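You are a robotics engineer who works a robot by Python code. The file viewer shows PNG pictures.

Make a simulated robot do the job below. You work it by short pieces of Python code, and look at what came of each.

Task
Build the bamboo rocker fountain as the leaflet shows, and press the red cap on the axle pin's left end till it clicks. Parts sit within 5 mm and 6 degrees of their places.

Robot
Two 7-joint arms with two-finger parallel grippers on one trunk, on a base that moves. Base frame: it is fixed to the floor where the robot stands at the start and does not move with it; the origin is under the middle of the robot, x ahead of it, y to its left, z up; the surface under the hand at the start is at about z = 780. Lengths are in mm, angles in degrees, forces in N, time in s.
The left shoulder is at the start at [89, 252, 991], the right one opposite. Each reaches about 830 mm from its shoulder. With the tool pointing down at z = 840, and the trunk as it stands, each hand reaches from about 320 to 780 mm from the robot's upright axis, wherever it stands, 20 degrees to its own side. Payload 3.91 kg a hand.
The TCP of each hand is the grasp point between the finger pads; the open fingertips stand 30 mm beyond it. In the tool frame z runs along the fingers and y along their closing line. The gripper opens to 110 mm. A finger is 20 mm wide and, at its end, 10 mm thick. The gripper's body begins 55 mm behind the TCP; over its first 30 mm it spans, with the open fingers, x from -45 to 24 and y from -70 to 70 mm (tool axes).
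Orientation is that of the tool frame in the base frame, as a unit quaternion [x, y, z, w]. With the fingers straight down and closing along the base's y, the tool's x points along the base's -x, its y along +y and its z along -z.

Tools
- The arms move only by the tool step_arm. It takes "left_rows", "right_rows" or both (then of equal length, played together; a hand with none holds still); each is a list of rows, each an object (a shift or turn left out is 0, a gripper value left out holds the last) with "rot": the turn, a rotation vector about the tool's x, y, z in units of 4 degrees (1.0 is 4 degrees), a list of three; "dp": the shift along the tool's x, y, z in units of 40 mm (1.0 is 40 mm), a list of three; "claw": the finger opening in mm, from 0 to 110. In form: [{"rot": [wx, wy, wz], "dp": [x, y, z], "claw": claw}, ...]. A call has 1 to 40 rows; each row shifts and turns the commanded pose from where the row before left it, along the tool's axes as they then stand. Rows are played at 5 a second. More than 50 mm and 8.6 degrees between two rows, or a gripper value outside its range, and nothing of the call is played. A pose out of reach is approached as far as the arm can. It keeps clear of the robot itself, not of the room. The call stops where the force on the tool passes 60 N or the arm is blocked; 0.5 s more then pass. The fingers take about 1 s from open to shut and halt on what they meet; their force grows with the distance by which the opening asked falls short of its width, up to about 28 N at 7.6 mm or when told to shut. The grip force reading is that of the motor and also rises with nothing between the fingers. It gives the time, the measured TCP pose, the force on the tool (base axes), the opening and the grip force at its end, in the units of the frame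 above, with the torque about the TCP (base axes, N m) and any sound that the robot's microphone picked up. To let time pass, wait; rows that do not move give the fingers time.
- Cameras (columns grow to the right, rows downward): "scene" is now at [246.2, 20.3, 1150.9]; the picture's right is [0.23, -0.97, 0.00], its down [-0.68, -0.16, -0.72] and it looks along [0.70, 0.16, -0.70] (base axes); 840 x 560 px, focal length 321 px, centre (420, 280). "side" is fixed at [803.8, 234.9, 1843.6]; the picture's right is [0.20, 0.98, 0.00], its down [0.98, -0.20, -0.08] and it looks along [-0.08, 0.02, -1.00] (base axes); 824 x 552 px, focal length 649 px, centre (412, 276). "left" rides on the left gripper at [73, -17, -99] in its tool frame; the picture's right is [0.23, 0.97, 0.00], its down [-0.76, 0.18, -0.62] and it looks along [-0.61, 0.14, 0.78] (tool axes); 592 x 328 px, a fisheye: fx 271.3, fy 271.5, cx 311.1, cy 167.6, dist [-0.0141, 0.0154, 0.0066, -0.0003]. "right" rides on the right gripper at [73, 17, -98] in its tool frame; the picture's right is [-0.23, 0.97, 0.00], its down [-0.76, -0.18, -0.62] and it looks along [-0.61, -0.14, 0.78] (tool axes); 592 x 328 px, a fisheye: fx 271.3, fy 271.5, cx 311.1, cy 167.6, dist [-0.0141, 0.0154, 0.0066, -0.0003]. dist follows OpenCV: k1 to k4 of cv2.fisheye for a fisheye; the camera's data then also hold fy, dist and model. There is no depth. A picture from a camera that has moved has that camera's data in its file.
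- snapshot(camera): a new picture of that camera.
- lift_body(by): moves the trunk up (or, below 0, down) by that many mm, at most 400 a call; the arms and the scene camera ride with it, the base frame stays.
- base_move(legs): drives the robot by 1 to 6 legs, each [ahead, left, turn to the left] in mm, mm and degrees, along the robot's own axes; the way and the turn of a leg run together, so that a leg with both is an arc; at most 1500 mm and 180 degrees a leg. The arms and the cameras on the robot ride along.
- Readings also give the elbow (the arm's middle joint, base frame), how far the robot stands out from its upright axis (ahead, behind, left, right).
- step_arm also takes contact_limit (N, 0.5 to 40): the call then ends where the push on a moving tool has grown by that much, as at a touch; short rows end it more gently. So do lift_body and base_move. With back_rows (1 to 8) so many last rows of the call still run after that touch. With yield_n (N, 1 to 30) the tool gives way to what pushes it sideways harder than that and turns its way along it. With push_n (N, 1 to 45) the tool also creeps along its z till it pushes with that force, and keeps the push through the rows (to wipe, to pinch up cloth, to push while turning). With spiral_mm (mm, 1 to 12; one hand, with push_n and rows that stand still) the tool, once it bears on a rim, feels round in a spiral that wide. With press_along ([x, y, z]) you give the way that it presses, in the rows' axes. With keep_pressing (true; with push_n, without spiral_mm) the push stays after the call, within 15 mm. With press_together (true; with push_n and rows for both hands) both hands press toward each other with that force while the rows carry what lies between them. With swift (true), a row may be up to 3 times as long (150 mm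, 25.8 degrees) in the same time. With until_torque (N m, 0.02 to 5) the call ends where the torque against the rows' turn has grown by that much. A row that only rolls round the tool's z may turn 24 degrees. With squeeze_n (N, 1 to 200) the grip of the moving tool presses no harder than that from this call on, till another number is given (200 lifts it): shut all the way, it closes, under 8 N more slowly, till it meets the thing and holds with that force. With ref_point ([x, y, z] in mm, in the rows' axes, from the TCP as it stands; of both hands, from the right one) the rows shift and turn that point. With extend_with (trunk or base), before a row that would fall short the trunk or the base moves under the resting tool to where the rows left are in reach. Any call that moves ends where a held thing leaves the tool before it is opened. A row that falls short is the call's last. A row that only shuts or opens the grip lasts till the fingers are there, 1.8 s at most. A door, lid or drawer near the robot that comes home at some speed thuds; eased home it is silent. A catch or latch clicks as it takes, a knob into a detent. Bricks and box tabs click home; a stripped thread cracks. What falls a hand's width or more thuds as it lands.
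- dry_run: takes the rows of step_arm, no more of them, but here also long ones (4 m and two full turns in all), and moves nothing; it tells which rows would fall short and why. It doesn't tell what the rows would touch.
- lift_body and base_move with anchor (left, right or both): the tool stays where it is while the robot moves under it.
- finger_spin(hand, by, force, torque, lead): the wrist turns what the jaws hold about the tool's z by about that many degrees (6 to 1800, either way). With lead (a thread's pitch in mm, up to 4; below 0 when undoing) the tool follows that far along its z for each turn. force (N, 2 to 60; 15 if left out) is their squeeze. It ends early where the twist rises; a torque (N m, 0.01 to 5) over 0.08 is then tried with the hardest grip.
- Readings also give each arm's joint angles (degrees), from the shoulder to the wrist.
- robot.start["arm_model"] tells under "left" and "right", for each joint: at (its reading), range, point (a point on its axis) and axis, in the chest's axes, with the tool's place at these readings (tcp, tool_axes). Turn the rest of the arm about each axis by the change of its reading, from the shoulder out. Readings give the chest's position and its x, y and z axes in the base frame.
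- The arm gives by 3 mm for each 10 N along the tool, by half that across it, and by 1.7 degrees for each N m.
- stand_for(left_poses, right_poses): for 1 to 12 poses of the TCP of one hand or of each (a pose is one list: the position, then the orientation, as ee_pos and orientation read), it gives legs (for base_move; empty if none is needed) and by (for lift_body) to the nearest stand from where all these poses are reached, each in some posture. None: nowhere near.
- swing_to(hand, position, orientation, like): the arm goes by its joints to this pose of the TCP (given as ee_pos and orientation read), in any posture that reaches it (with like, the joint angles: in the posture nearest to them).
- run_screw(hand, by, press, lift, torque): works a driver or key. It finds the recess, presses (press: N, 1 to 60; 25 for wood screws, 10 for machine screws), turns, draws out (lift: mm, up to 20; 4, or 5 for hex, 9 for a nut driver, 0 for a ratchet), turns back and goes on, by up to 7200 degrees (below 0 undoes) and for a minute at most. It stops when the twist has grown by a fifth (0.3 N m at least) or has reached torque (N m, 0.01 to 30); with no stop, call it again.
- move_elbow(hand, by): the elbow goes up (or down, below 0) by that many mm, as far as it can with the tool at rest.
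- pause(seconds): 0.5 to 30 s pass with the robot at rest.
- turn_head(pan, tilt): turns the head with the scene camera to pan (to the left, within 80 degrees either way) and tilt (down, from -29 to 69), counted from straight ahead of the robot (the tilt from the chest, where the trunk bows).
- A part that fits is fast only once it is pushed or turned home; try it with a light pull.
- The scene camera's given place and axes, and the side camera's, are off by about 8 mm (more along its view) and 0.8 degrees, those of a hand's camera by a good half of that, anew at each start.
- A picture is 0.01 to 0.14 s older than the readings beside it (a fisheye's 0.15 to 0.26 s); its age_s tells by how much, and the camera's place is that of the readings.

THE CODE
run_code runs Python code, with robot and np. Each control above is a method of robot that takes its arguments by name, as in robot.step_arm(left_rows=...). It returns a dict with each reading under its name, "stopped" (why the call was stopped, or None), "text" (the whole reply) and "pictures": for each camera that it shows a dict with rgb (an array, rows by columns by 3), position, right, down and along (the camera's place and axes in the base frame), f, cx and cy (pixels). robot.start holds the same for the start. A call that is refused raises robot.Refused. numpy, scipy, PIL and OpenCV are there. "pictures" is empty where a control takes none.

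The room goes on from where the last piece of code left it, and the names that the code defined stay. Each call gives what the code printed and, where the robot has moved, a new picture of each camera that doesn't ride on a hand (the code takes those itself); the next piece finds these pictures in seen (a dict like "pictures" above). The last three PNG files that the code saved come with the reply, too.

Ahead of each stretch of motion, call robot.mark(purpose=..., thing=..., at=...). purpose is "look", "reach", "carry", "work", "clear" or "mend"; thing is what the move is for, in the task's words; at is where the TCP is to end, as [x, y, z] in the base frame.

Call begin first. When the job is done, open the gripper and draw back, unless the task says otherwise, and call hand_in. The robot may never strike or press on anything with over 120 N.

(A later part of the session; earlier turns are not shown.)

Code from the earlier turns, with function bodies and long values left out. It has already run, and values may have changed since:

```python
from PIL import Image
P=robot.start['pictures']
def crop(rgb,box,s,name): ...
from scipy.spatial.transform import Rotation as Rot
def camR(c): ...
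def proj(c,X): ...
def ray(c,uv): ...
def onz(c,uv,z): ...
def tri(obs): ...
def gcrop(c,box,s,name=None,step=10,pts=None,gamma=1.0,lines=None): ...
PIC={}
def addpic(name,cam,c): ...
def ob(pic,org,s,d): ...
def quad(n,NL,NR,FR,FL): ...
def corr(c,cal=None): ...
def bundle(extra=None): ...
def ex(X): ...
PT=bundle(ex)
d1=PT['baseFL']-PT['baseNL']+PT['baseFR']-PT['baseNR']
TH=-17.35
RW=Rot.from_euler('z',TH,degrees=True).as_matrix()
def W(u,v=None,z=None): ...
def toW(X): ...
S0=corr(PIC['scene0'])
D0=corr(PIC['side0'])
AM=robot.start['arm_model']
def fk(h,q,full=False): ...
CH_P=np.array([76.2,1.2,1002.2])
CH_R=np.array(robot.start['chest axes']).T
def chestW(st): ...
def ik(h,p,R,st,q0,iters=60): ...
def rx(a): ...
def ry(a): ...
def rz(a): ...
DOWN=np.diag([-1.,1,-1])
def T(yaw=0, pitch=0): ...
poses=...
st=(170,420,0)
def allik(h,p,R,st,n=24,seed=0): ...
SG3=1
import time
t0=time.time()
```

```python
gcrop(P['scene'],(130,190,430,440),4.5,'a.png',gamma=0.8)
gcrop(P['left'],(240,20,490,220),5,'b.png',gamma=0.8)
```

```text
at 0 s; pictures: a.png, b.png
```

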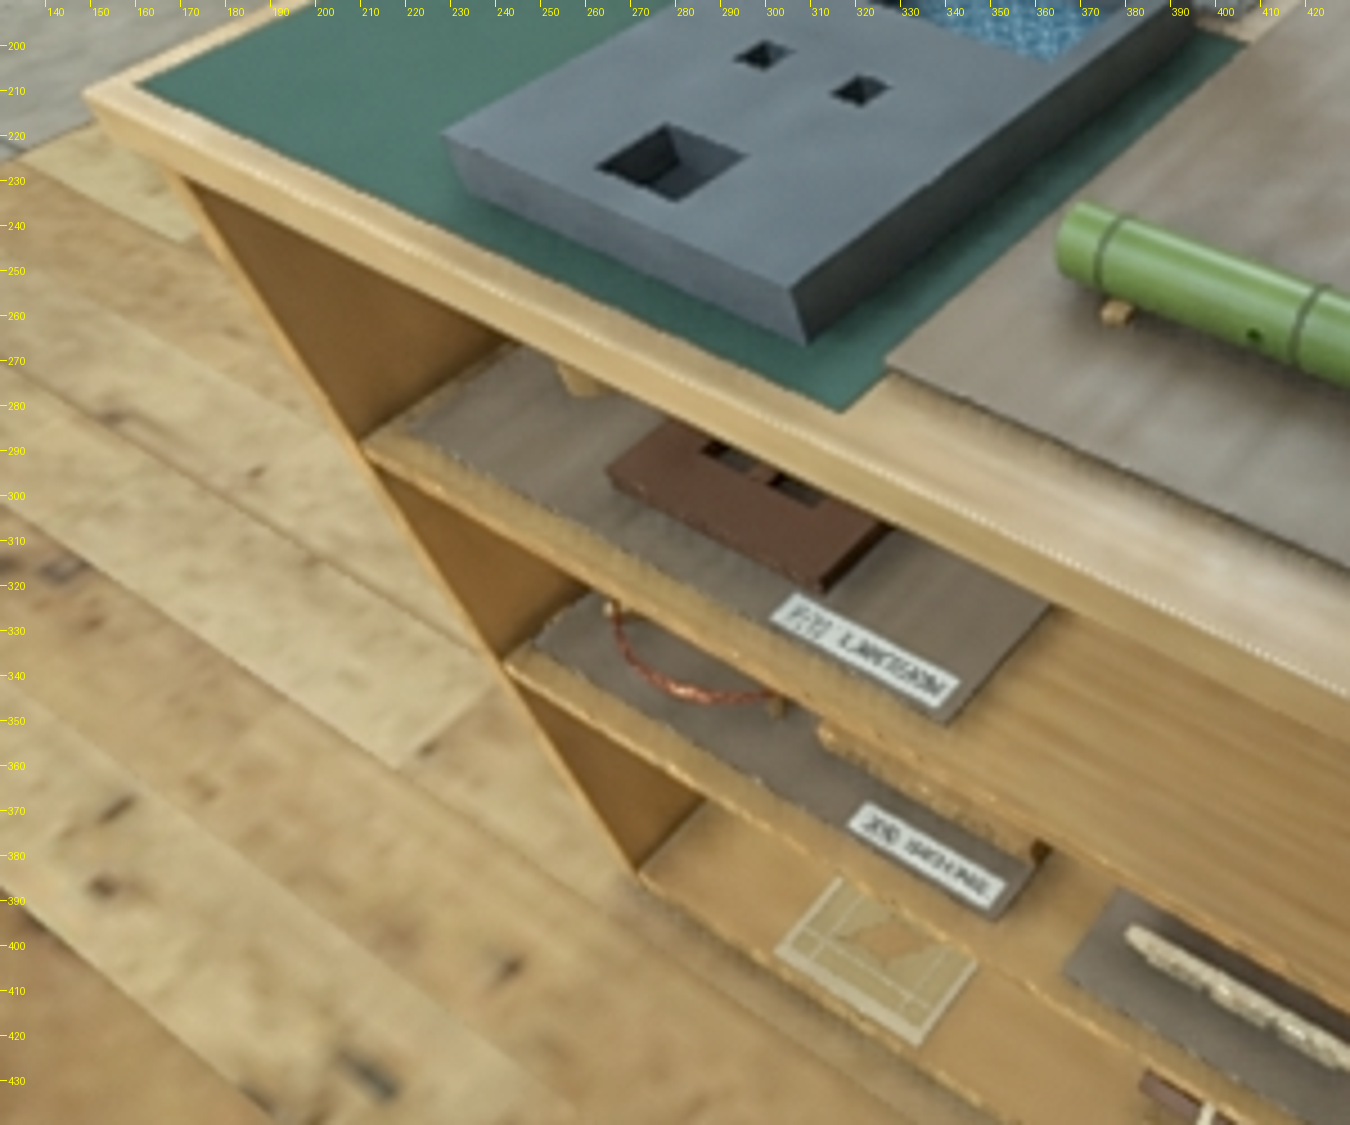

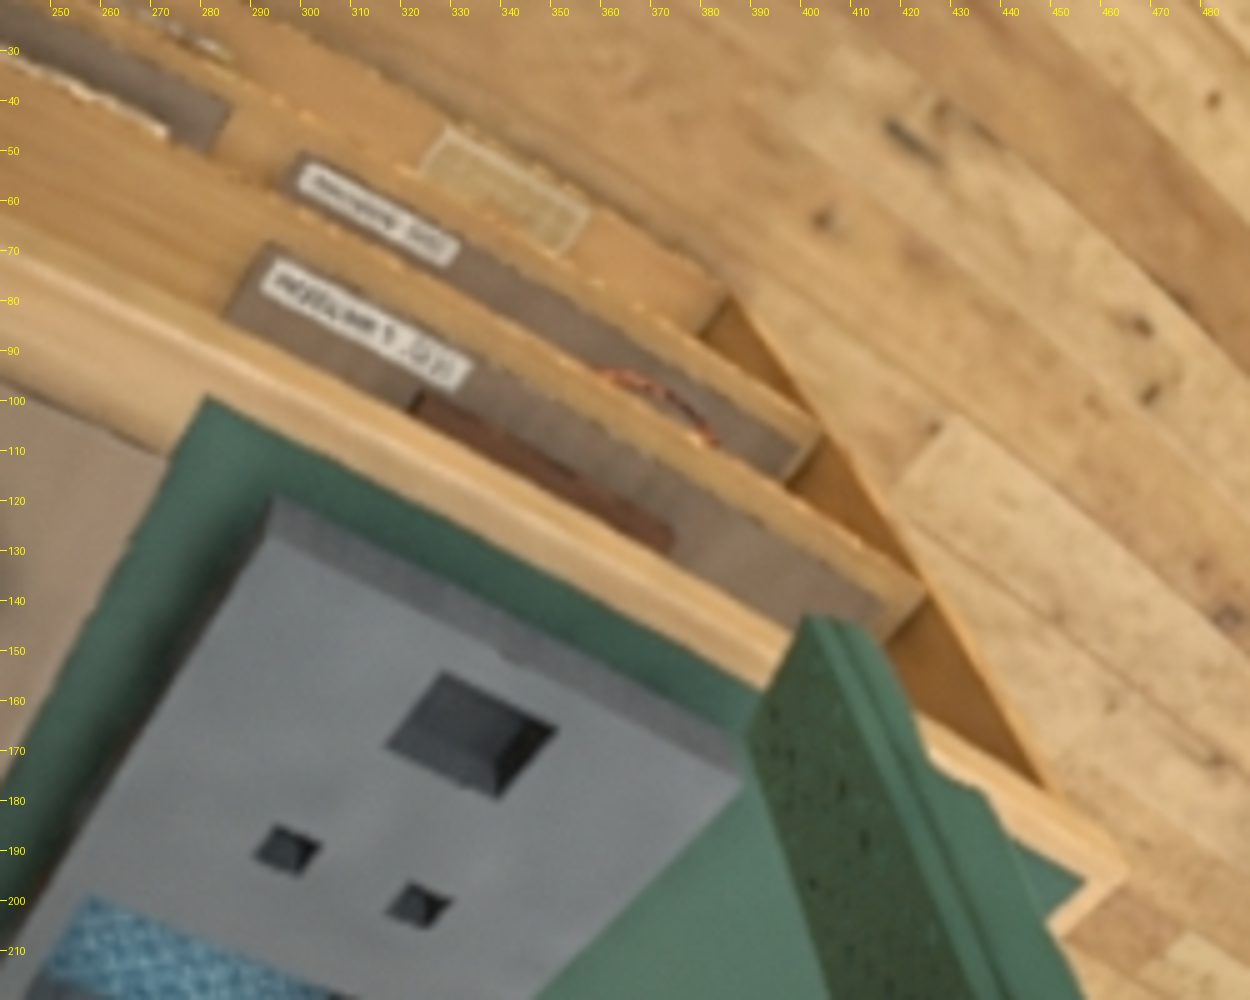

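```python
L0=corr(PIC['left0'])
for a,b in [((364,447),(926,597)),((505,665),(825,435)),((640,872),(732,295)),((944,724),(270,243)),((133,86),(1086,881))]:
    X,e=tri([(S0,(130+a[0]/4.5,190+a[1]/4.5)),(L0,(240+b[0]/5,20+b[1]/5))]); print(toW(X),e)
poses={'right':[('p1',(815,184,898),T(0,20)),('p1z',(815,184,898),T(0,0)),('sl',(601,593,898),T(0,20)),('slz',(601,593,898),T(0,0)),('p2',(814,120,898),T(-90,20)),('p2z',(814,120,898),T(-90,0)),('sr',(601,535,898),T(0,20)),
 ('stone',(890,338,845),T(35,25)),('pk',(521,555,850),T(90,25)),
 ('pin',(683,188,910),T(-20,20)),('pinin0',(601,400,885),T(-90,-70)),('pinin1',(601,500,885),T(-90,-70)),
 ('tall',(814,60,975),T(0,20)),('st',(695,640,975),T(90,20)),('tall-90',(814,60,975),T(-90,20)),('st0',(695,640,975),T(0,20)),('sp',(685,68,880),T(-20,20)),('spin',(695,555,968),T(-90,-70))],
 'left':[('stone',(893,355,845),T(-55,30)),('pk',(511,565,850),T(0,30)),('tube',(573,350,815),T(-90,0)),('tube2',(560,565,875),T(0,15)),('cap',(833,360,820),T(-20,20)),('capin',(601,660,885),T(90,-70)),('capin0',(601,660,885),T(90,-60))]}
for st in [(170,380,0),(170,420,-10)]:
  print(st)
  for h in poses:
    for n,p,R in poses[h]:
        print(h,n,' | '.join('%s elz %.0f m %.0f'%(np.round(q).astype(int).tolist(),el[2],mg) for q,el,mg in allik(h,p,R,st)[:3]))
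```

```text
[463.36 883.87 532.05] [array([ 0.3, -0.2]), array([ 0.2, -0.1])]
[462.36 883.71 312.79] [array([ 0.1, -0.1]), array([ 0., -0.])]
[461.24 884.92  15.95] [array([-0.4,  0.3]), array([-0.2,  0.2])]
[481.82 446.74 547.68] [array([-0.1,  0. ]), array([-0.1,  0.1])]
[462.25 877.64 782.04] [array([ 0.1, -0.1]), array([ 0.1, -0. ])]
(170, 380, 0)
right p1 [131, 36, -82, 89, -102, 88, -127] elz 1018 m 27 | [118, 33, -63, 89, 66, -100, 49] elz 963 m 15
right p1z [135, 27, -87, 68, -85, 99, -138] elz 1038 m 16 | [129, 26, -77, 68, 87, -104, 42] elz 1015 m 11
right sl [143, -23, -89, 75, -94, 91, -83] elz 1075 m 0 | [134, -23, -82, 75, 76, -100, 96] elz 1036 m 0
right slz 
right p2 [140, 27, -100, 69, -93, 105, -51] elz 1061 m 10 | [138, 27, -95, 69, 84, -107, 129] elz 1049 m 8
right p2z [134, 34, -86, 69, -87, 100, -54] elz 1031 m 15 | [131, 34, -81, 70, 90, -103, 126] elz 1021 m 12
right sr [143, -12, -89, 90, -93, 91, -78] elz 1082 m 11 | [134, -13, -82, 90, 78, -101, 100] elz 1036 m 10
right stone [112, 7, -55, 60, 56, -85, 7] elz 927 m 30 | [100, -13, -11, 60, 12, -99, -14] elz 872 m 10 | [126, 12, -84, 60, -99, 71, -167] elz 991 m 5
right pk [117, -4, -77, 106, 77, -82, 18] elz 943 m 19 | [127, -3, -85, 106, -96, 70, -160] elz 999 m 12
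right pin [138, 43, -86, 118, -97, 98, -87] elz 1047 m 17 | [132, 43, -79, 118, 81, -103, 93] elz 1025 m 12
right pinin0 [78, 27, -41, 124, -96, 60, -20] elz 778 m 20 | [104, 42, -73, 124, -83, 33, -20] elz 899 m 20 | [135, 41, -108, 124, -41, 10, -53] elz 1024 m 20
right pinin1 [85, 14, -53, 116, -108, 56, -12] elz 787 m 28 | [117, 25, -88, 116, -98, 22, 1] elz 944 m 28 | [138, 22, -110, 116, -121, 2, 35] elz 1046 m 28
right tall [137, 47, -77, 83, -97, 95, -144] elz 1042 m 20 | [128, 45, -64, 83, 76, -101, 34] elz 1012 m 14
right st 
right tall-90 [148, 31, -101, 64, -91, 109, -62] elz 1098 m 6 | [146, 31, -97, 64, 86, -111, 118] elz 1090 m 4 | [123, -23, 47, 64, -84, -112, 49] elz 991 m 0
right st0 
right sp [124, 62, -75, 121, -104, 97, -104] elz 992 m 18 | [115, 60, -63, 121, 73, -103, 74] elz 966 m 12
right spin [134, 13, -93, 89, 133, -24, 142] elz 1034 m 30 | [143, 11, -104, 89, -18, 19, -60] elz 1078 m 27 | [105, 4, -54, 89, -93, 54, -21] elz 886 m 27
left stone [126, 3, -86, 47, 93, -64, -12] elz 993 m 26 | [115, -1, -55, 47, 64, -77, -15] elz 940 m 22 | [143, -2, -129, 47, 142, -47, -23] elz 1068 m 18
left pk 
left tube [127, 9, -88, 109, 91, -92, 10] elz 996 m 23 | [129, 9, -91, 109, -87, 89, -170] elz 1009 m 2 | [169, -4, -127, 109, -50, 47, 172] elz 1199 m 0
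left tube2 [128, 50, -76, 142, 88, -99, 91] elz 1006 m 2 | [132, 50, -80, 142, -91, 96, -89] elz 1020 m 2
left cap [126, 6, -88, 67, -104, 76, -138] elz 991 m 29 | [110, 1, -60, 67, 50, -93, 34] elz 912 m 22 | [97, -12, -30, 67, 17, -104, 17] elz 854 m 11
left capin [49, 61, 1, 114, 130, -79, 120] elz 838 m 30 | [49, 67, -4, 114, -45, 74, -64] elz 866 m 30 | [84, 84, -52, 114, -27, 62, -81] elz 965 m 30
left capin0 [56, 68, -7, 116, 127, -78, 123] elz 878 m 28 | [57, 70, -10, 116, -51, 75, -59] elz 891 m 28 | [91, 83, -54, 116, -38, 64, -70] elz 968 m 28
(170, 420, -10)
right p1 [132, 24, -83, 76, -101, 85, -137] elz 1023 m 30 | [119, 20, -61, 76, 62, -98, 38] elz 962 m 17
right p1z [134, 11, -87, 50, -87, 99, -151] elz 1040 m 16 | [153, 4, -137, 50, -39, 79, -161] elz 1123 m 10 | [128, 10, -71, 50, 78, -106, 28] elz 1010 m 9
right sl 
right slz 
right p2 [137, 12, -96, 51, -97, 103, -64] elz 1051 m 12 | [133, 12, -87, 51, 75, -107, 116] elz 1034 m 8
right p2z [133, 17, -85, 50, -89, 100, -67] elz 1034 m 15 | [131, 17, -78, 50, 84, -103, 113] elz 1021 m 12
right sr [143, -16, -88, 88, -94, 90, -85] elz 1080 m 7 | [135, -17, -82, 88, 78, -98, 94] elz 1041 m 6
right stone [117, -7, -56, 40, 59, -79, -5] elz 957 m 16 | [109, -19, -14, 40, 17, -89, -18] elz 925 m 4
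right pk [118, -8, -78, 104, 80, -80, 11] elz 947 m 15 | [165, -13, -113, 104, 129, -30, -4] elz 1182 m 5 | [127, -7, -85, 104, -93, 70, -168] elz 996 m 4
right pin [137, 35, -86, 109, -98, 94, -96] elz 1048 m 21 | [131, 34, -78, 109, 78, -100, 83] elz 1019 m 15
right pinin0 [83, 22, -46, 116, -88, 63, -29] elz 788 m 28 | [125, 35, -95, 116, -44, 24, -54] elz 979 m 28 | [121, 35, -92, 116, 130, -26, 131] elz 966 m 28
right pinin1 [135, 17, -106, 109, -25, 10, -64] elz 1031 m 35 | [88, 9, -56, 109, -98, 56, -22] elz 799 m 32 | [130, 18, -101, 109, 132, -12, 136] elz 1008 m 32
right tall [137, 32, -79, 68, -96, 91, -155] elz 1053 m 17 | [128, 30, -61, 68, 71, -100, 23] elz 1015 m 15 | [118, -21, 37, 68, -43, -114, -33] elz 967 m 1
right st 
right tall-90 [143, 13, -95, 42, -98, 107, -76] elz 1086 m 8 | [140, 13, -86, 42, 74, -111, 103] elz 1073 m 4 | [127, -21, 44, 42, 107, 111, -120] elz 1018 m 2
right st0 
right sp [128, 51, -80, 110, -104, 93, -113] elz 1001 m 22 | [117, 49, -66, 110, 71, -100, 65] elz 963 m 15
right spin [127, 4, -84, 81, 130, -35, 137] elz 999 m 27 | [137, 4, -97, 81, -24, 28, -60] elz 1050 m 27 | [108, -3, -58, 81, -83, 55, -31] elz 904 m 20
left stone [125, 18, -84, 63, 87, -64, 0] elz 988 m 41 | [110, 12, -53, 63, 61, -81, -5] elz 915 m 34 | [97, -11, -6, 63, 15, -98, -27] elz 860 m 12
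left pk 
left tube [127, 15, -88, 113, 91, -92, 18] elz 994 m 23 | [129, 15, -90, 113, -87, 89, -162] elz 1008 m 10
left tube2 
left cap [126, 16, -88, 77, -107, 79, -129] elz 988 m 36 | [107, 11, -58, 76, 49, -97, 42] elz 898 m 18 | [90, -11, -19, 77, 5, -111, 14] elz 823 m 4
left capin [18, 61, 30, 125, 131, -74, 122] elz 840 m 19 | [14, 64, 32, 125, -47, 70, -61] elz 860 m 19 | [69, 104, -49, 125, -9, 52, -100] elz 1052 m 19
left capin0 [16, 68, 32, 127, 127, -73, 126] elz 879 m 17 | [15, 69, 33, 127, -52, 72, -54] elz 884 m 17 | [72, 104, -46, 127, -24, 51, -84] elz 1051 m 17
at 0 s; pictures: none, as the robot has not moved
```

```python
poses={'right':[('p1',(815,184,898),T(0,20)),('p1z',(815,184,898),T(0,0)),('sl',(595,593,898),T(0,20)),('slz',(601,593,898),T(0,0)),('p2',(814,126,898),T(-90,20)),('p2z',(814,120,898),T(-90,0)),('sr',(601,535,898),T(0,20)),
 ('stone',(890,338,845),T(35,25)),('pk',(521,555,850),T(90,25)),('stone-55',(893,355,845),T(-55,20)),('pk0',(511,565,850),T(0,20)),
 ('pin',(683,188,910),T(-20,20)),('pinin0',(601,400,885),T(-90,-70)),('pinin1',(601,500,885),T(-90,-70)),
 ('tall',(814,60,975),T(0,20)),('st',(695,640,975),T(90,20)),('tall-90',(814,60,975),T(-90,20)),('tall-90z',(814,60,975),T(-90,0)),('st0',(695,640,975),T(0,20)),('st0z',(695,640,975),T(0,0)),('sp',(685,68,880),T(-20,20)),('spin',(695,555,968),T(-90,-70))],
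 'left':[('stone',(893,355,845),T(-55,35)),('pk',(511,565,850),T(0,35)),('tube',(573,350,815),T(-90,0)),('tube2',(560,565,875),T(0,15)),('cap',(830,365,820),T(-35,30)),('capin',(601,660,885),T(90,-70)),('capin0',(601,660,885),T(90,-60))]}
for st in [(165,480,0),(160,480,6),(165,530,0)]:
  print(st)
  for h in poses:
    for n,p,R in poses[h]:
        print(h,n,' | '.join('%s elz %.0f m %.0f'%(np.round(q).astype(int).tolist(),el[2],mg) for q,el,mg in allik(h,p,R,st)[:2]))
```

```text
z 931 m 22 | [124, 14, -82, 122, -96, 74, -161] elz 979 m 11
right stone-55 [135, 0, -108, 37, 90, -87, 91] elz 1033 m 23 | [130, 1, -91, 37, -107, 92, -90] elz 1011 m 23
right pk0 [139, -5, -91, 117, 83, -93, 122] elz 1062 m 18 | [141, -5, -92, 117, -95, 91, -58] elz 1074 m 18
right pin [131, 58, -78, 119, -100, 99, -102] elz 1015 m 16 | [125, 57, -70, 119, 78, -103, 77] elz 995 m 12
right pinin0 [71, 41, -29, 126, -79, 63, -32] elz 790 m 18 | [112, 60, -81, 126, -50, 33, -52] elz 947 m 18
right pinin1 [78, 27, -41, 123, -95, 60, -21] elz 779 m 21 | [104, 41, -73, 123, -82, 33, -22] elz 898 m 21
right tall [126, 51, -59, 75, 74, -101, 19] elz 1005 m 14 | [135, 53, -75, 75, -98, 94, -159] elz 1033 m 13
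right st [156, -8, -105, 61, -47, 71, 154] elz 1143 m 14 | [134, -9, -70, 61, 94, -91, -17] elz 1047 m 14
right tall-90 [127, -13, 55, 58, 94, 106, -136] elz 1011 m 9 | [125, -11, 50, 58, -81, -108, 44] elz 1002 m 7
right tall-90z [142, 40, -87, 49, -90, 108, -80] elz 1068 m 7 | [138, -7, 76, 49, 91, 109, -134] elz 1066 m 6
right st0 [147, -15, -86, 63, -91, 94, -102] elz 1102 m 8 | [139, -17, -74, 63, 75, -102, 77] elz 1065 m 6
right st0z [146, -23, -85, 38, -77, 103, -117] elz 1092 m 0 | [145, -23, -82, 38, 101, -103, 63] elz 1088 m 0
right sp [125, 74, -77, 114, 78, -91, 59] elz 995 m 24 | [112, 73, -61, 114, -105, 95, -122] elz 974 m 20
right spin [99, 15, -45, 98, -88, 62, -24] elz 860 m 38 | [137, 28, -97, 98, -33, 26, -52] elz 1044 m 33
left stone [131, -19, -111, 17, -54, 55, 155] elz 1002 m 4 | [123, -20, -61, 17, -106, 63, 157] elz 987 m 3
left pk 
left tube [127, -8, -88, 90, 90, -92, 7] elz 993 m 15 | [130, -8, -91, 90, -87, 89, -172] elz 1010 m 0
left tube2 [134, 29, -83, 133, 88, -97, 103] elz 1034 m 11 | [138, 29, -87, 133, -91, 93, -77] elz 1054 m 11
left cap [126, -4, -90, 59, -106, 64, -148] elz 986 m 19 | [109, -8, -60, 59, 46, -79, 22] elz 910 m 15
left capin [62, 54, -17, 122, 119, -67, 132] elz 822 m 22 | [85, 71, -50, 122, 136, -51, 118] elz 917 m 22
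left capin0 [72, 58, -26, 124, 115, -69, 139] elz 856 m 20 | [99, 71, -61, 124, 128, -54, 128] elz 943 m 20
(160, 480, 6)
right p1 [125, 56, -74, 93, -103, 90, -139] elz 995 m 25 | [113, 53, -56, 93, 69, -98, 39] elz 956 m 17
right p1z [134, 47, -85, 74, -88, 102, -147] elz 1025 m 13 | [129, 46, -76, 74, 87, -105, 33] elz 1008 m 10
right sl [143, 2, -90, 104, -93, 93, -73] elz 1086 m 22 | [134, 1, -82, 104, 80, -102, 106] elz 1038 m 13
right slz [139, 3, -87, 92, -77, 93, -85] elz 1065 m 22 | [134, 3, -82, 92, 98, -98, 96] elz 1041 m 17
right p2 [139, 47, -96, 75, -100, 107, -59] elz 1042 m 8 | [113, -17, 50, 75, -81, -106, 43] elz 934 m 6
right p2z [149, 51, -111, 70, 104, -92, 113] elz 1070 m 21 | [150, 50, -114, 70, -74, 91, -67] elz 1075 m 20
right sr [142, 12, -90, 114, -93, 93, -73] elz 1083 m 22 | [136, 12, -83, 114, 83, -100, 106] elz 1048 m 15
right stone [108, 29, -51, 73, 63, -87, 4] elz 914 m 28 | [97, -14, 21, 73, -12, -109, -39] elz 854 m 6
right pk [114, 19, -72, 127, 79, -85, 21] elz 928 m 17 | [122, 21, -80, 127, -97, 76, -158] elz 974 m 14
right stone-55 [130, 14, -92, 52, -106, 94, -83] elz 1014 m 21 | [125, 14, -80, 52, 63, -99, 95] elz 990 m 16
right pk0 [141, 1, -93, 121, -95, 92, -54] elz 1076 m 23 | [139, 1, -92, 121, 84, -94, 126] elz 1065 m 21
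right pin [127, 68, -72, 123, -100, 102, -102] elz 1001 m 13 | [120, 66, -63, 123, 79, -105, 77] elz 986 m 10
right pinin0 [63, 48, -20, 130, -77, 61, -32] elz 798 m 14 | [106, 70, -75, 130, -51, 32, -52] elz 948 m 14
right pinin1 [74, 34, -35, 128, -96, 60, -19] elz 777 m 16 | [103, 50, -71, 128, -83, 31, -19] elz 907 m 16
right tall [133, 63, -70, 80, -99, 97, -159] elz 1021 m 13 | [124, 60, -56, 80, 75, -102, 20] elz 1000 m 13
right st [133, 0, -69, 70, 94, -92, -12] elz 1040 m 23 | [158, 1, -108, 70, -47, 68, 158] elz 1156 m 12
right tall-90 [128, -10, 60, 65, 89, 103, -142] elz 1014 m 12 | [126, -9, 56, 65, -88, -105, 38] elz 1006 m 10
right tall-90z [140, -3, 80, 57, 84, 106, -139] elz 1075 m 9 | [138, -3, 76, 57, -92, -109, 40] elz 1066 m 6
right st0 [146, -7, -87, 71, -91, 95, -97] elz 1105 m 16 | [138, -8, -76, 71, 77, -104, 82] elz 1066 m 11
right st0z [145, -12, -86, 51, -76, 102, -109] elz 1096 m 11 | [140, -12, -76, 51, 94, -107, 72] elz 1074 m 8
right sp [119, 84, -70, 118, 78, -91, 58] elz 993 m 24 | [96, 82, -44, 118, -104, 95, -123] elz 976 m 20
right spin [96, 23, -41, 104, -89, 63, -21] elz 850 m 40 | [138, 37, -98, 104, -37, 24, -47] elz 1043 m 32
left stone 
left pk 
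left tube [126, -15, -88, 82, 90, -92, 1] elz 993 m 8 | [154, -20, -113, 82, -56, 64, 172] elz 1122 m 0
left tube2 [133, 22, -83, 127, 86, -96, 98] elz 1033 m 17 | [138, 23, -87, 127, -92, 91, -82] elz 1055 m 17
left cap [125, -17, -89, 43, -102, 62, -158] elz 986 m 6 | [114, -19, -63, 43, 51, -72, 16] elz 939 m 4
left capin [73, 46, -27, 116, 116, -70, 133] elz 812 m 28 | [96, 60, -60, 116, 134, -53, 119] elz 908 m 28
left capin0 [82, 48, -35, 117, 112, -72, 138] elz 845 m 27 | [81, 48, -33, 117, -69, 74, -41] elz 840 m 27
(165, 530, 0)
right p1 [127, 51, -76, 86, -102, 88, -146] elz 1000 m 26 | [114, 47, -56, 86, 68, -97, 31] elz 956 m 18
right p1z [134, 40, -86, 64, -89, 101, -156] elz 1030 m 14 | [152, 37, -121, 64, -65, 86, -159] elz 1098 m 13
right sl [143, 4, -89, 108, -93, 92, -76] elz 1085 m 23 | [135, 3, -83, 108, 82, -100, 104] elz 1047 m 15
right slz [139, 4, -87, 95, -77, 93, -88] elz 1067 m 22 | [135, 4, -82, 95, 99, -97, 93] elz 1045 m 18
right p2 [137, 40, -94, 66, -102, 104, -68] elz 1041 m 11 | [115, -15, 49, 66, 103, 105, -135] elz 944 m 8
right p2z [133, 44, -83, 59, -92, 102, -75] elz 1023 m 13 | [129, 43, -76, 59, 84, -105, 105] elz 1012 m 10
right sr [142, 14, -88, 117, -94, 92, -77] elz 1079 m 23 | [136, 13, -83, 117, 83, -98, 102] elz 1049 m 17
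right stone [125, 30, -83, 67, 86, -71, 1] elz 989 m 44 | [110, 25, -52, 67, 64, -86, -3] elz 920 m 29
right pk [113, 21, -72, 129, 82, -84, 15] elz 927 m 15 | [121, 23, -79, 129, -95, 76, -164] elz 966 m 8
right stone-55 [136, 9, -108, 46, 89, -85, 91] elz 1040 m 30 | [130, 10, -91, 46, -107, 92, -90] elz 1011 m 23
right pk0 [141, 3, -92, 126, -96, 91, -57] elz 1074 m 18 | [154, 2, -101, 126, 90, -77, 124] elz 1141 m 16
right pin [127, 65, -72, 118, -101, 99, -110] elz 1001 m 16 | [118, 63, -62, 118, 77, -103, 69] elz 981 m 12
right pinin0 [66, 48, -22, 125, -70, 65, -40] elz 803 m 19 | [103, 67, -71, 125, -45, 41, -59] elz 938 m 19
right pinin1 [75, 34, -35, 125, -87, 62, -26] elz 782 m 19 | [122, 52, -93, 125, -53, 23, -47] elz 972 m 19
right tall [126, 52, -57, 69, 72, -101, 11] elz 1005 m 14 | [137, -9, 77, 69, 103, 97, 122] elz 1060 m 14
right st [133, 0, -70, 72, 96, -92, -15] elz 1041 m 23 | [157, 1, -105, 72, -48, 69, 154] elz 1153 m 13
right tall-90 [128, -5, 54, 53, 97, 105, -137] elz 1015 m 10 | [125, -4, 47, 53, -76, -108, 43] elz 1004 m 7
right tall-90z [142, 39, -84, 39, -94, 109, -90] elz 1067 m 6 | [137, 3, 71, 39, 97, 110, -133] elz 1063 m 5
right st0 [146, -6, -86, 75, -91, 94, -99] elz 1106 m 17 | [139, -7, -77, 75, 80, -102, 80] elz 1072 m 13
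right st0z [146, -11, -86, 56, -74, 101, -111] elz 1099 m 12 | [141, -11, -78, 56, 97, -105, 70] elz 1079 m 10
right sp [121, 78, -72, 110, 78, -90, 50] elz 991 m 25 | [106, 77, -54, 110, -105, 94, -131] elz 972 m 21
right spin [97, 21, -41, 102, -84, 65, -26] elz 853 m 42 | [132, 36, -91, 102, -39, 32, -50] elz 1020 m 38
left stone 
left pk [142, 9, -96, 143, 71, -99, 133] elz 1080 m 1 | [146, 9, -98, 143, -108, 96, -46] elz 1097 m 1
left tube [126, -17, -87, 78, 89, -93, 5] elz 990 m 6
left tube2 [135, 19, -84, 127, 87, -97, 107] elz 1040 m 17 | [139, 20, -88, 127, -91, 92, -73] elz 1064 m 17
left cap [126, -15, -90, 45, -104, 63, -152] elz 987 m 8 | [113, -18, -62, 45, 47, -74, 21] elz 934 m 5
left capin [68, 49, -25, 125, 111, -63, 140] elz 812 m 19 | [106, 67, -74, 125, 136, -40, 120] elz 943 m 19
left capin0 [78, 52, -32, 126, 107, -67, 147] elz 843 m 18 | [105, 64, -67, 126, 121, -48, 137] elz 939 m 18
at 0 s; pictures: none, as the robot has not moved
```

```python
STATE=dict(robot.start)
def upd(r):
    for k,v in r.items():
        if k!='pictures': STATE[k]=v
    return r
def cur(h,r=None):
    r=r or STATE; return toW(r[h+'_ee_pos']), RW.T@Rot.from_quat(r[h+'_orientation']).as_matrix()
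def rows_from(start,ps):
    p,R=start; rows=[]
    for q in ps:
        row={'dp':(R.T@(np.array(q[0],float)-p)/40).tolist(),'rot':(np.degrees(Rot.from_matrix(R.T@q[1]).as_rotvec())/4).tolist()}
        if len(q)>2 and q[2] is not None: row['claw']=float(np.clip(q[2],0,110))
        rows.append(row); p,R=np.array(q[0],float),q[1]
    return rows
def to_stance_now(p,R,st):
    Rz=rz(st[2]); x,y,hd=STATE['robot x, y, heading']; Rn=rz(hd-TH)
    return Rn@Rz.T@(np.array(p,float)-np.array([st[0],st[1],0]))+toW([x,y,0]), Rn@Rz.T@R
def dry(h,ps,st=None):
    if st is not None: ps=[to_stance_now(p,R,st) for p,R in ps]
    r=robot.dry_run(**{h+'_rows':rows_from(cur(h),ps)}); print(r['text'][:900]); return r
ST=(163,480,2)
r=dry('right',[((815,184,960),T(0,12)),((815,184,898),T(0,12)),((815,184,950),T(0,12)),((598,593,950),T(0,12)),((598,593,900),T(0,12)),((598,593,960),T(0,12)),((814,124,960),T(-90,12)),((814,124,898),T(-90,12)),((814,124,950),T(-90,12)),((598,535,950),T(0,12)),((598,535,900),T(0,12)),((598,535,960),T(0,12)),((893,352,900),T(-55,20)),((893,352,845),T(-55,20)),((511,565,900),T(0,20)),((511,565,850),T(0,20))],ST)
print(r.keys())
r=dry('right',[((683,188,960),T(-20,20)),((683,188,910),T(-20,20)),((683,188,980),T(-20,20)),((601,380,920),T(-90,-70)),((601,400,885),T(-90,-70)),((601,500,885),T(-90,-70)),((601,400,950),T(-90,-70)),((814,66,1030),T(-90,12)),((814,66,975),T(-90,12)),((690,640,1050),T(0,12)),((690,640,975),T(0,12))],ST)
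r=dry('left',[((573,350,900),T(-90,0)),((573,350,815),T(-90,0)),((573,350,900),T(-90,0)),((560,565,940),T(0,15)),((560,565,875),T(0,15)),((560,565,970),T(0,15)),((830,365,900),T(-35,30)),((830,365,820),T(-35,30)),((830,365,970),T(-35,30)),((601,690,950),T(90,-60)),((601,690,885),T(90,-60)),((601,640,885),T(90,-60))],ST)
```

```text
every row is in reach
dict_keys(['stopped', 'text', 'every row is in reach', 'pictures'])
right hand would fall short: row 10, 11 (row 10: the arm would meet the robot's body; short by 40.0 mm and 6.0 degrees; the last pose is in reach with the trunk moved by 100.0 mm; with extend_with the robot looks for a place from which the rows are in reach)
left hand would fall short: row 1, 2, 3, 4, 5, 6, 7, 8, 9, 10 (row 1: joint 2 at its end (1 is at the shoulder); short by 294.0 mm and 56.0 degrees; another posture of the arm reaches the last pose; with extend_with the robot looks for a place from which the rows are in reach)
at 0 s; pictures: scene, side
```

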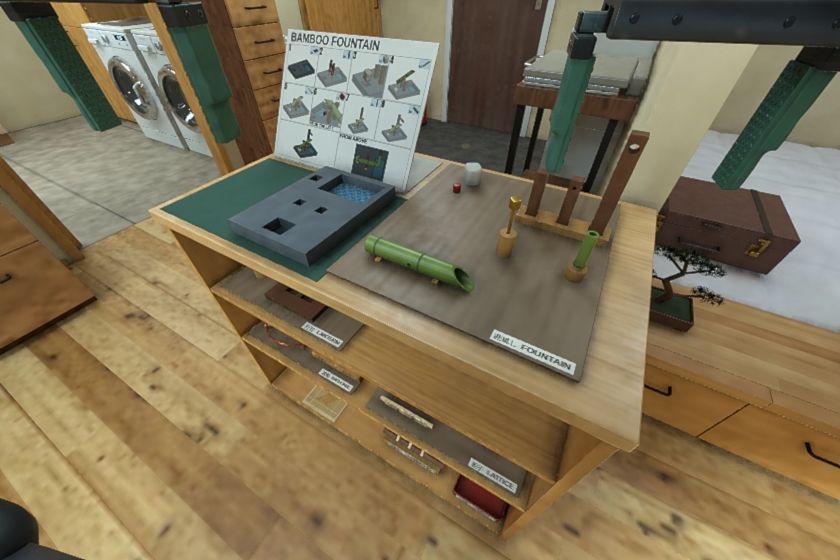

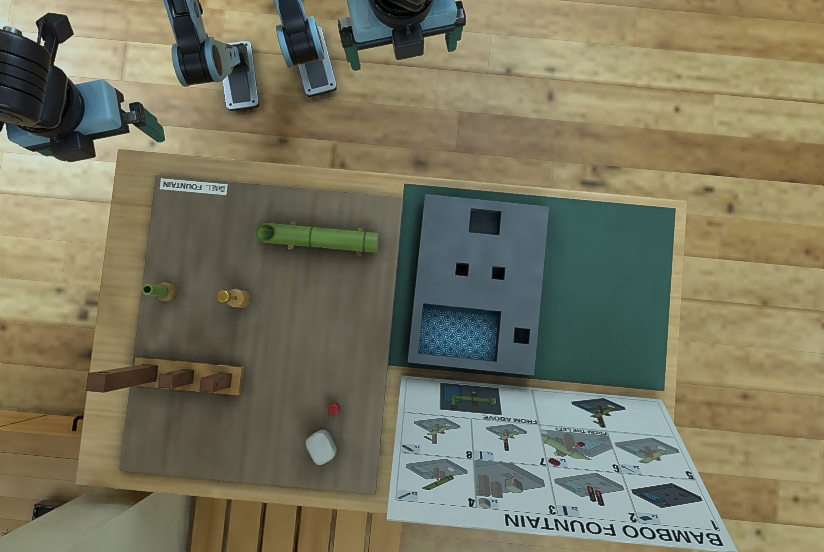

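```python
def dry2(pl,pr,st=None):
    if st is not None: pl=[to_stance_now(p,R,st) for p,R in pl]; pr=[to_stance_now(p,R,st) for p,R in pr]
    r=robot.dry_run(left_rows=rows_from(cur('left'),pl),right_rows=rows_from(cur('right'),pr)); print(r['text'][:900]); return r
for a in (12,25):
  pr=[((814,66,1030),T(-90,a)),((814,66,975),T(-90,a)),((690,640,1020),T(0,a)),((690,640,975),T(0,a))]
  r=dry2([((600,950,1000),T(0,0))]*4,pr,ST)
pr=[((601,400,1000),T(-90,-70)),((695,500,968),T(-90,-70)),((695,560,968),T(-90,-70))]
r=dry2([((600,950,1000),T(0,0))]*3,pr,ST)
```

```text
right hand would fall short: row 3, 4 (row 3: the arm would meet the robot's body; short by 34.0 mm and 5.0 degrees; the last pose is in reach with the trunk moved by 100.0 mm; with extend_with the robot looks for a place from which the rows are in reach)
right hand would fall short: row 3, 4 (row 3: the arm would meet the robot's body; short by 17.0 mm and 3.0 degrees; the last pose is in reach with the trunk moved by 50.0 mm; with extend_with the robot looks for a place from which the rows are in reach)
every row is in reach
at 0 s; pictures: scene, side
```

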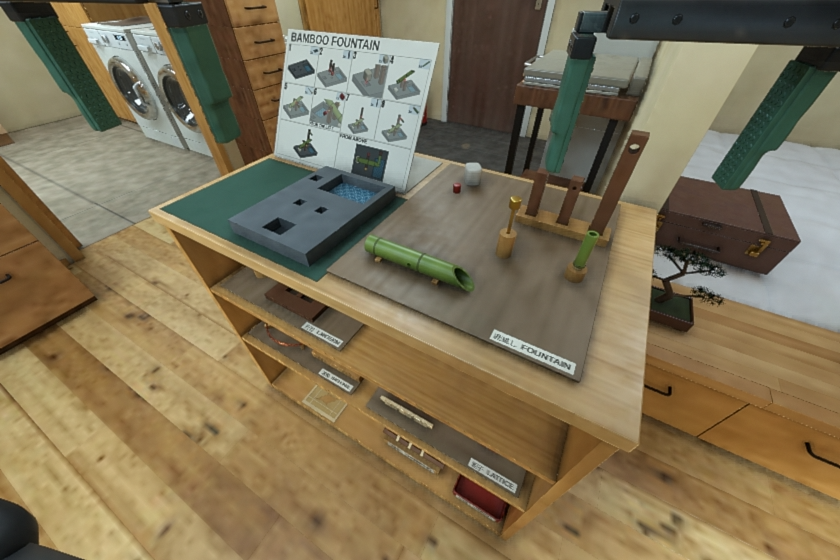

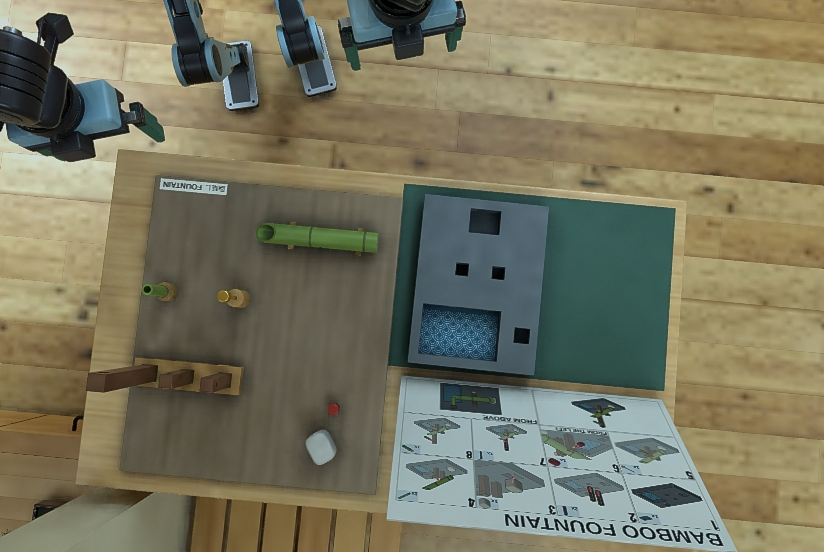

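```python
def leg_to(u,v,hd):
    x,y,h0=STATE['robot x, y, heading']; tgt=W(u,v,0); th=(hd+TH)-h0
    d=rz(-h0)@(tgt-np.array([x,y,0])); t=np.radians(th); k=1 if abs(t)<1e-6 else (t/2)/np.sin(t/2)
    d=rz(-th/2)@d*k; return [float(d[0]),float(d[1]),float(th)]
def show(r,hands=('left','right')):
    print('t',r['time'],'stopped:',r['stopped'])
    for h in hands:
        if h+'_ee_pos' in r:
            p,R=cur(h,r); print(h,'W',p,'z',R[:,2].round(3).tolist(),'y',R[:,1].round(3).tolist(),'F',toW(r[h+'_wrist_force']).round(1),'Tq',toW(r[h+'_ft_torque']),'w',r[h+'_grip_width'],'gf',r[h+'_grip_force'],'\n   q',r[h+'_joint angles'],'elbow',toW(r[h+'_elbow']).round())
    known={'stopped','text','time','pictures','arm_model','trunk travel left (down, up)','robot x, y, heading','stands out','chest position','chest axes','head pan, tilt'}
    for k in r:
        if k not in known and not k.startswith(('left_','right_')): print('  ',k,r[k] if r[k] is not None else '')
leg=leg_to(160,480,2); print(leg)
robot.mark(purpose='reach',thing='the parts of the fountain (stand at the table)',at=W(665,409,1068).tolist())
r=upd(robot.base_move(legs=[leg])); print(r['text'])
robot.mark(purpose='look',thing='the base and the parts',at=STATE['right_ee_pos'])
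r=upd(robot.turn_head(pan=-10,tilt=46)); show(r); x,y,h=r['robot x, y, heading']; print(toW([x,y,0]),h-TH)
```

```text
[242.27664810616864, 449.4195094133294, -15.450000000000001]
time: 4.3
left_ee_pos: [829.8, 565.7, 1080.5]
left_orientation: [0.135, 0.991, -0.001, -0.001]
left_wrist_force: [-0.2, -0.3, -0.6]
left_ft_torque: [-0.02, 0.0, 0.01]
left_grip_width: 110.0
left_grip_force: 0.2
left_joint angles: [13.3, 138.9, 44.4, 95.8, 135.1, -94.3, 36.5]
left_elbow: [624.9, 789.4, 1226.3]
right_ee_pos: [762.7, 189.5, 1068.0]
right_orientation: [0.135, 0.991, 0.001, 0.0]
right_wrist_force: [0.3, -0.5, 0.9]
right_ft_torque: [-0.01, -0.03, 0.0]
right_grip_width: 110.1
right_grip_force: 0.1
right_joint angles: [147.8, 19.6, -73.5, 82.5, -71.0, 115.2, -109.8]
right_elbow: [581.5, -18.6, 1117.4]
trunk travel left (down, up): [-250.0, 264.0]
robot x, y, heading: [301.1, 411.8, -15.7]
stands out: [554.0, 321.0, 537.0, 410.0]
chest position: [369.2, 390.9, 1002.6]
chest axes: [[0.7767, -0.2172, -0.5912], [0.2687, 0.9632, -0.0008], [0.5696, -0.1583, 0.8065]]
head pan, tilt: [13.1, 44.3]
t 5.6 stopped: None
left W [ 623.06  787.01 1080.2 ] z [0.0, 0.0, -1.0] y [-0.032, 0.999, 0.0] F [-0.3  0.   0.1] Tq [0.01 0.   0.03] w 110.0 gf 0.1 
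   q [13.4, 138.9, 44.4, 95.9, 135.0, -94.3, 36.5] elbow [ 361.  944. 1226.]
right W [ 671.22  407.82 1069.2 ] z [-0.0, 0.002, -1.0] y [-0.032, 0.999, 0.002] F [ 0.4  0.  -0.4] Tq [-0.03 -0.01 -0.01] w 110.1 gf 0.0 
   q [147.8, 19.6, -73.4, 82.5, -71.0, 115.2, -109.8] elbow [ 557.  158. 1119.]
[164.47 482.6    0.  ] 1.6500000000000021
at 6 s; pictures: scene, side
```

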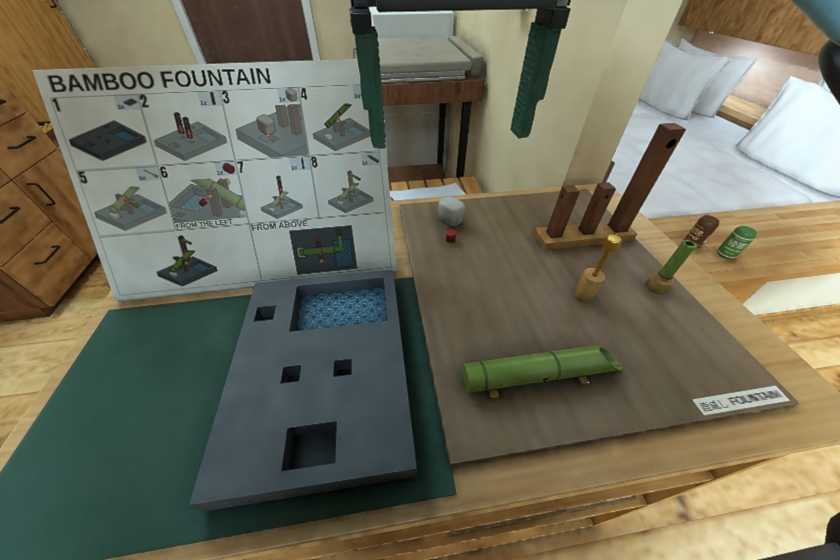

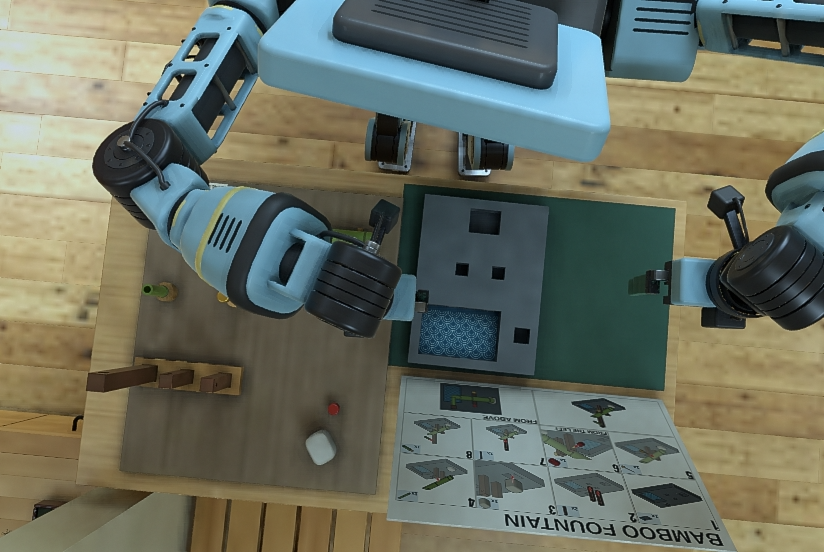

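```python
def snap(cam,name):
    r=upd(robot.snapshot(camera=cam)); c=addpic(name,cam,r['pictures'][cam])
    for h in ('left','right'): c[h+'_pose']=cur(h); c[h+'_w']=STATE[h+'_grip_width']
    return c
for k in ['scene','side','left','right']: snap(k,k+'1')
crop(PIC['scene1']['rgb'],(30,55,400,305),4.2,'a.png')
a=Image.fromarray(PIC['left1']['rgb']).resize((1184,656),Image.LANCZOS); b=Image.fromarray(PIC['right1']['rgb']).resize((1184,656),Image.LANCZOS)
c=Image.new('RGB',(1184,1312)); c.paste(a,(0,0)); c.paste(b,(0,656)); c.save('b.png')
gcrop(PIC['scene1'],(180,260,430,520),5,'c.png',gamma=0.7,pts=proj(corr(PIC['scene1']),list(PT.values())))
```

```text
at 6 s; pictures: a.png, b.png, c.png
```

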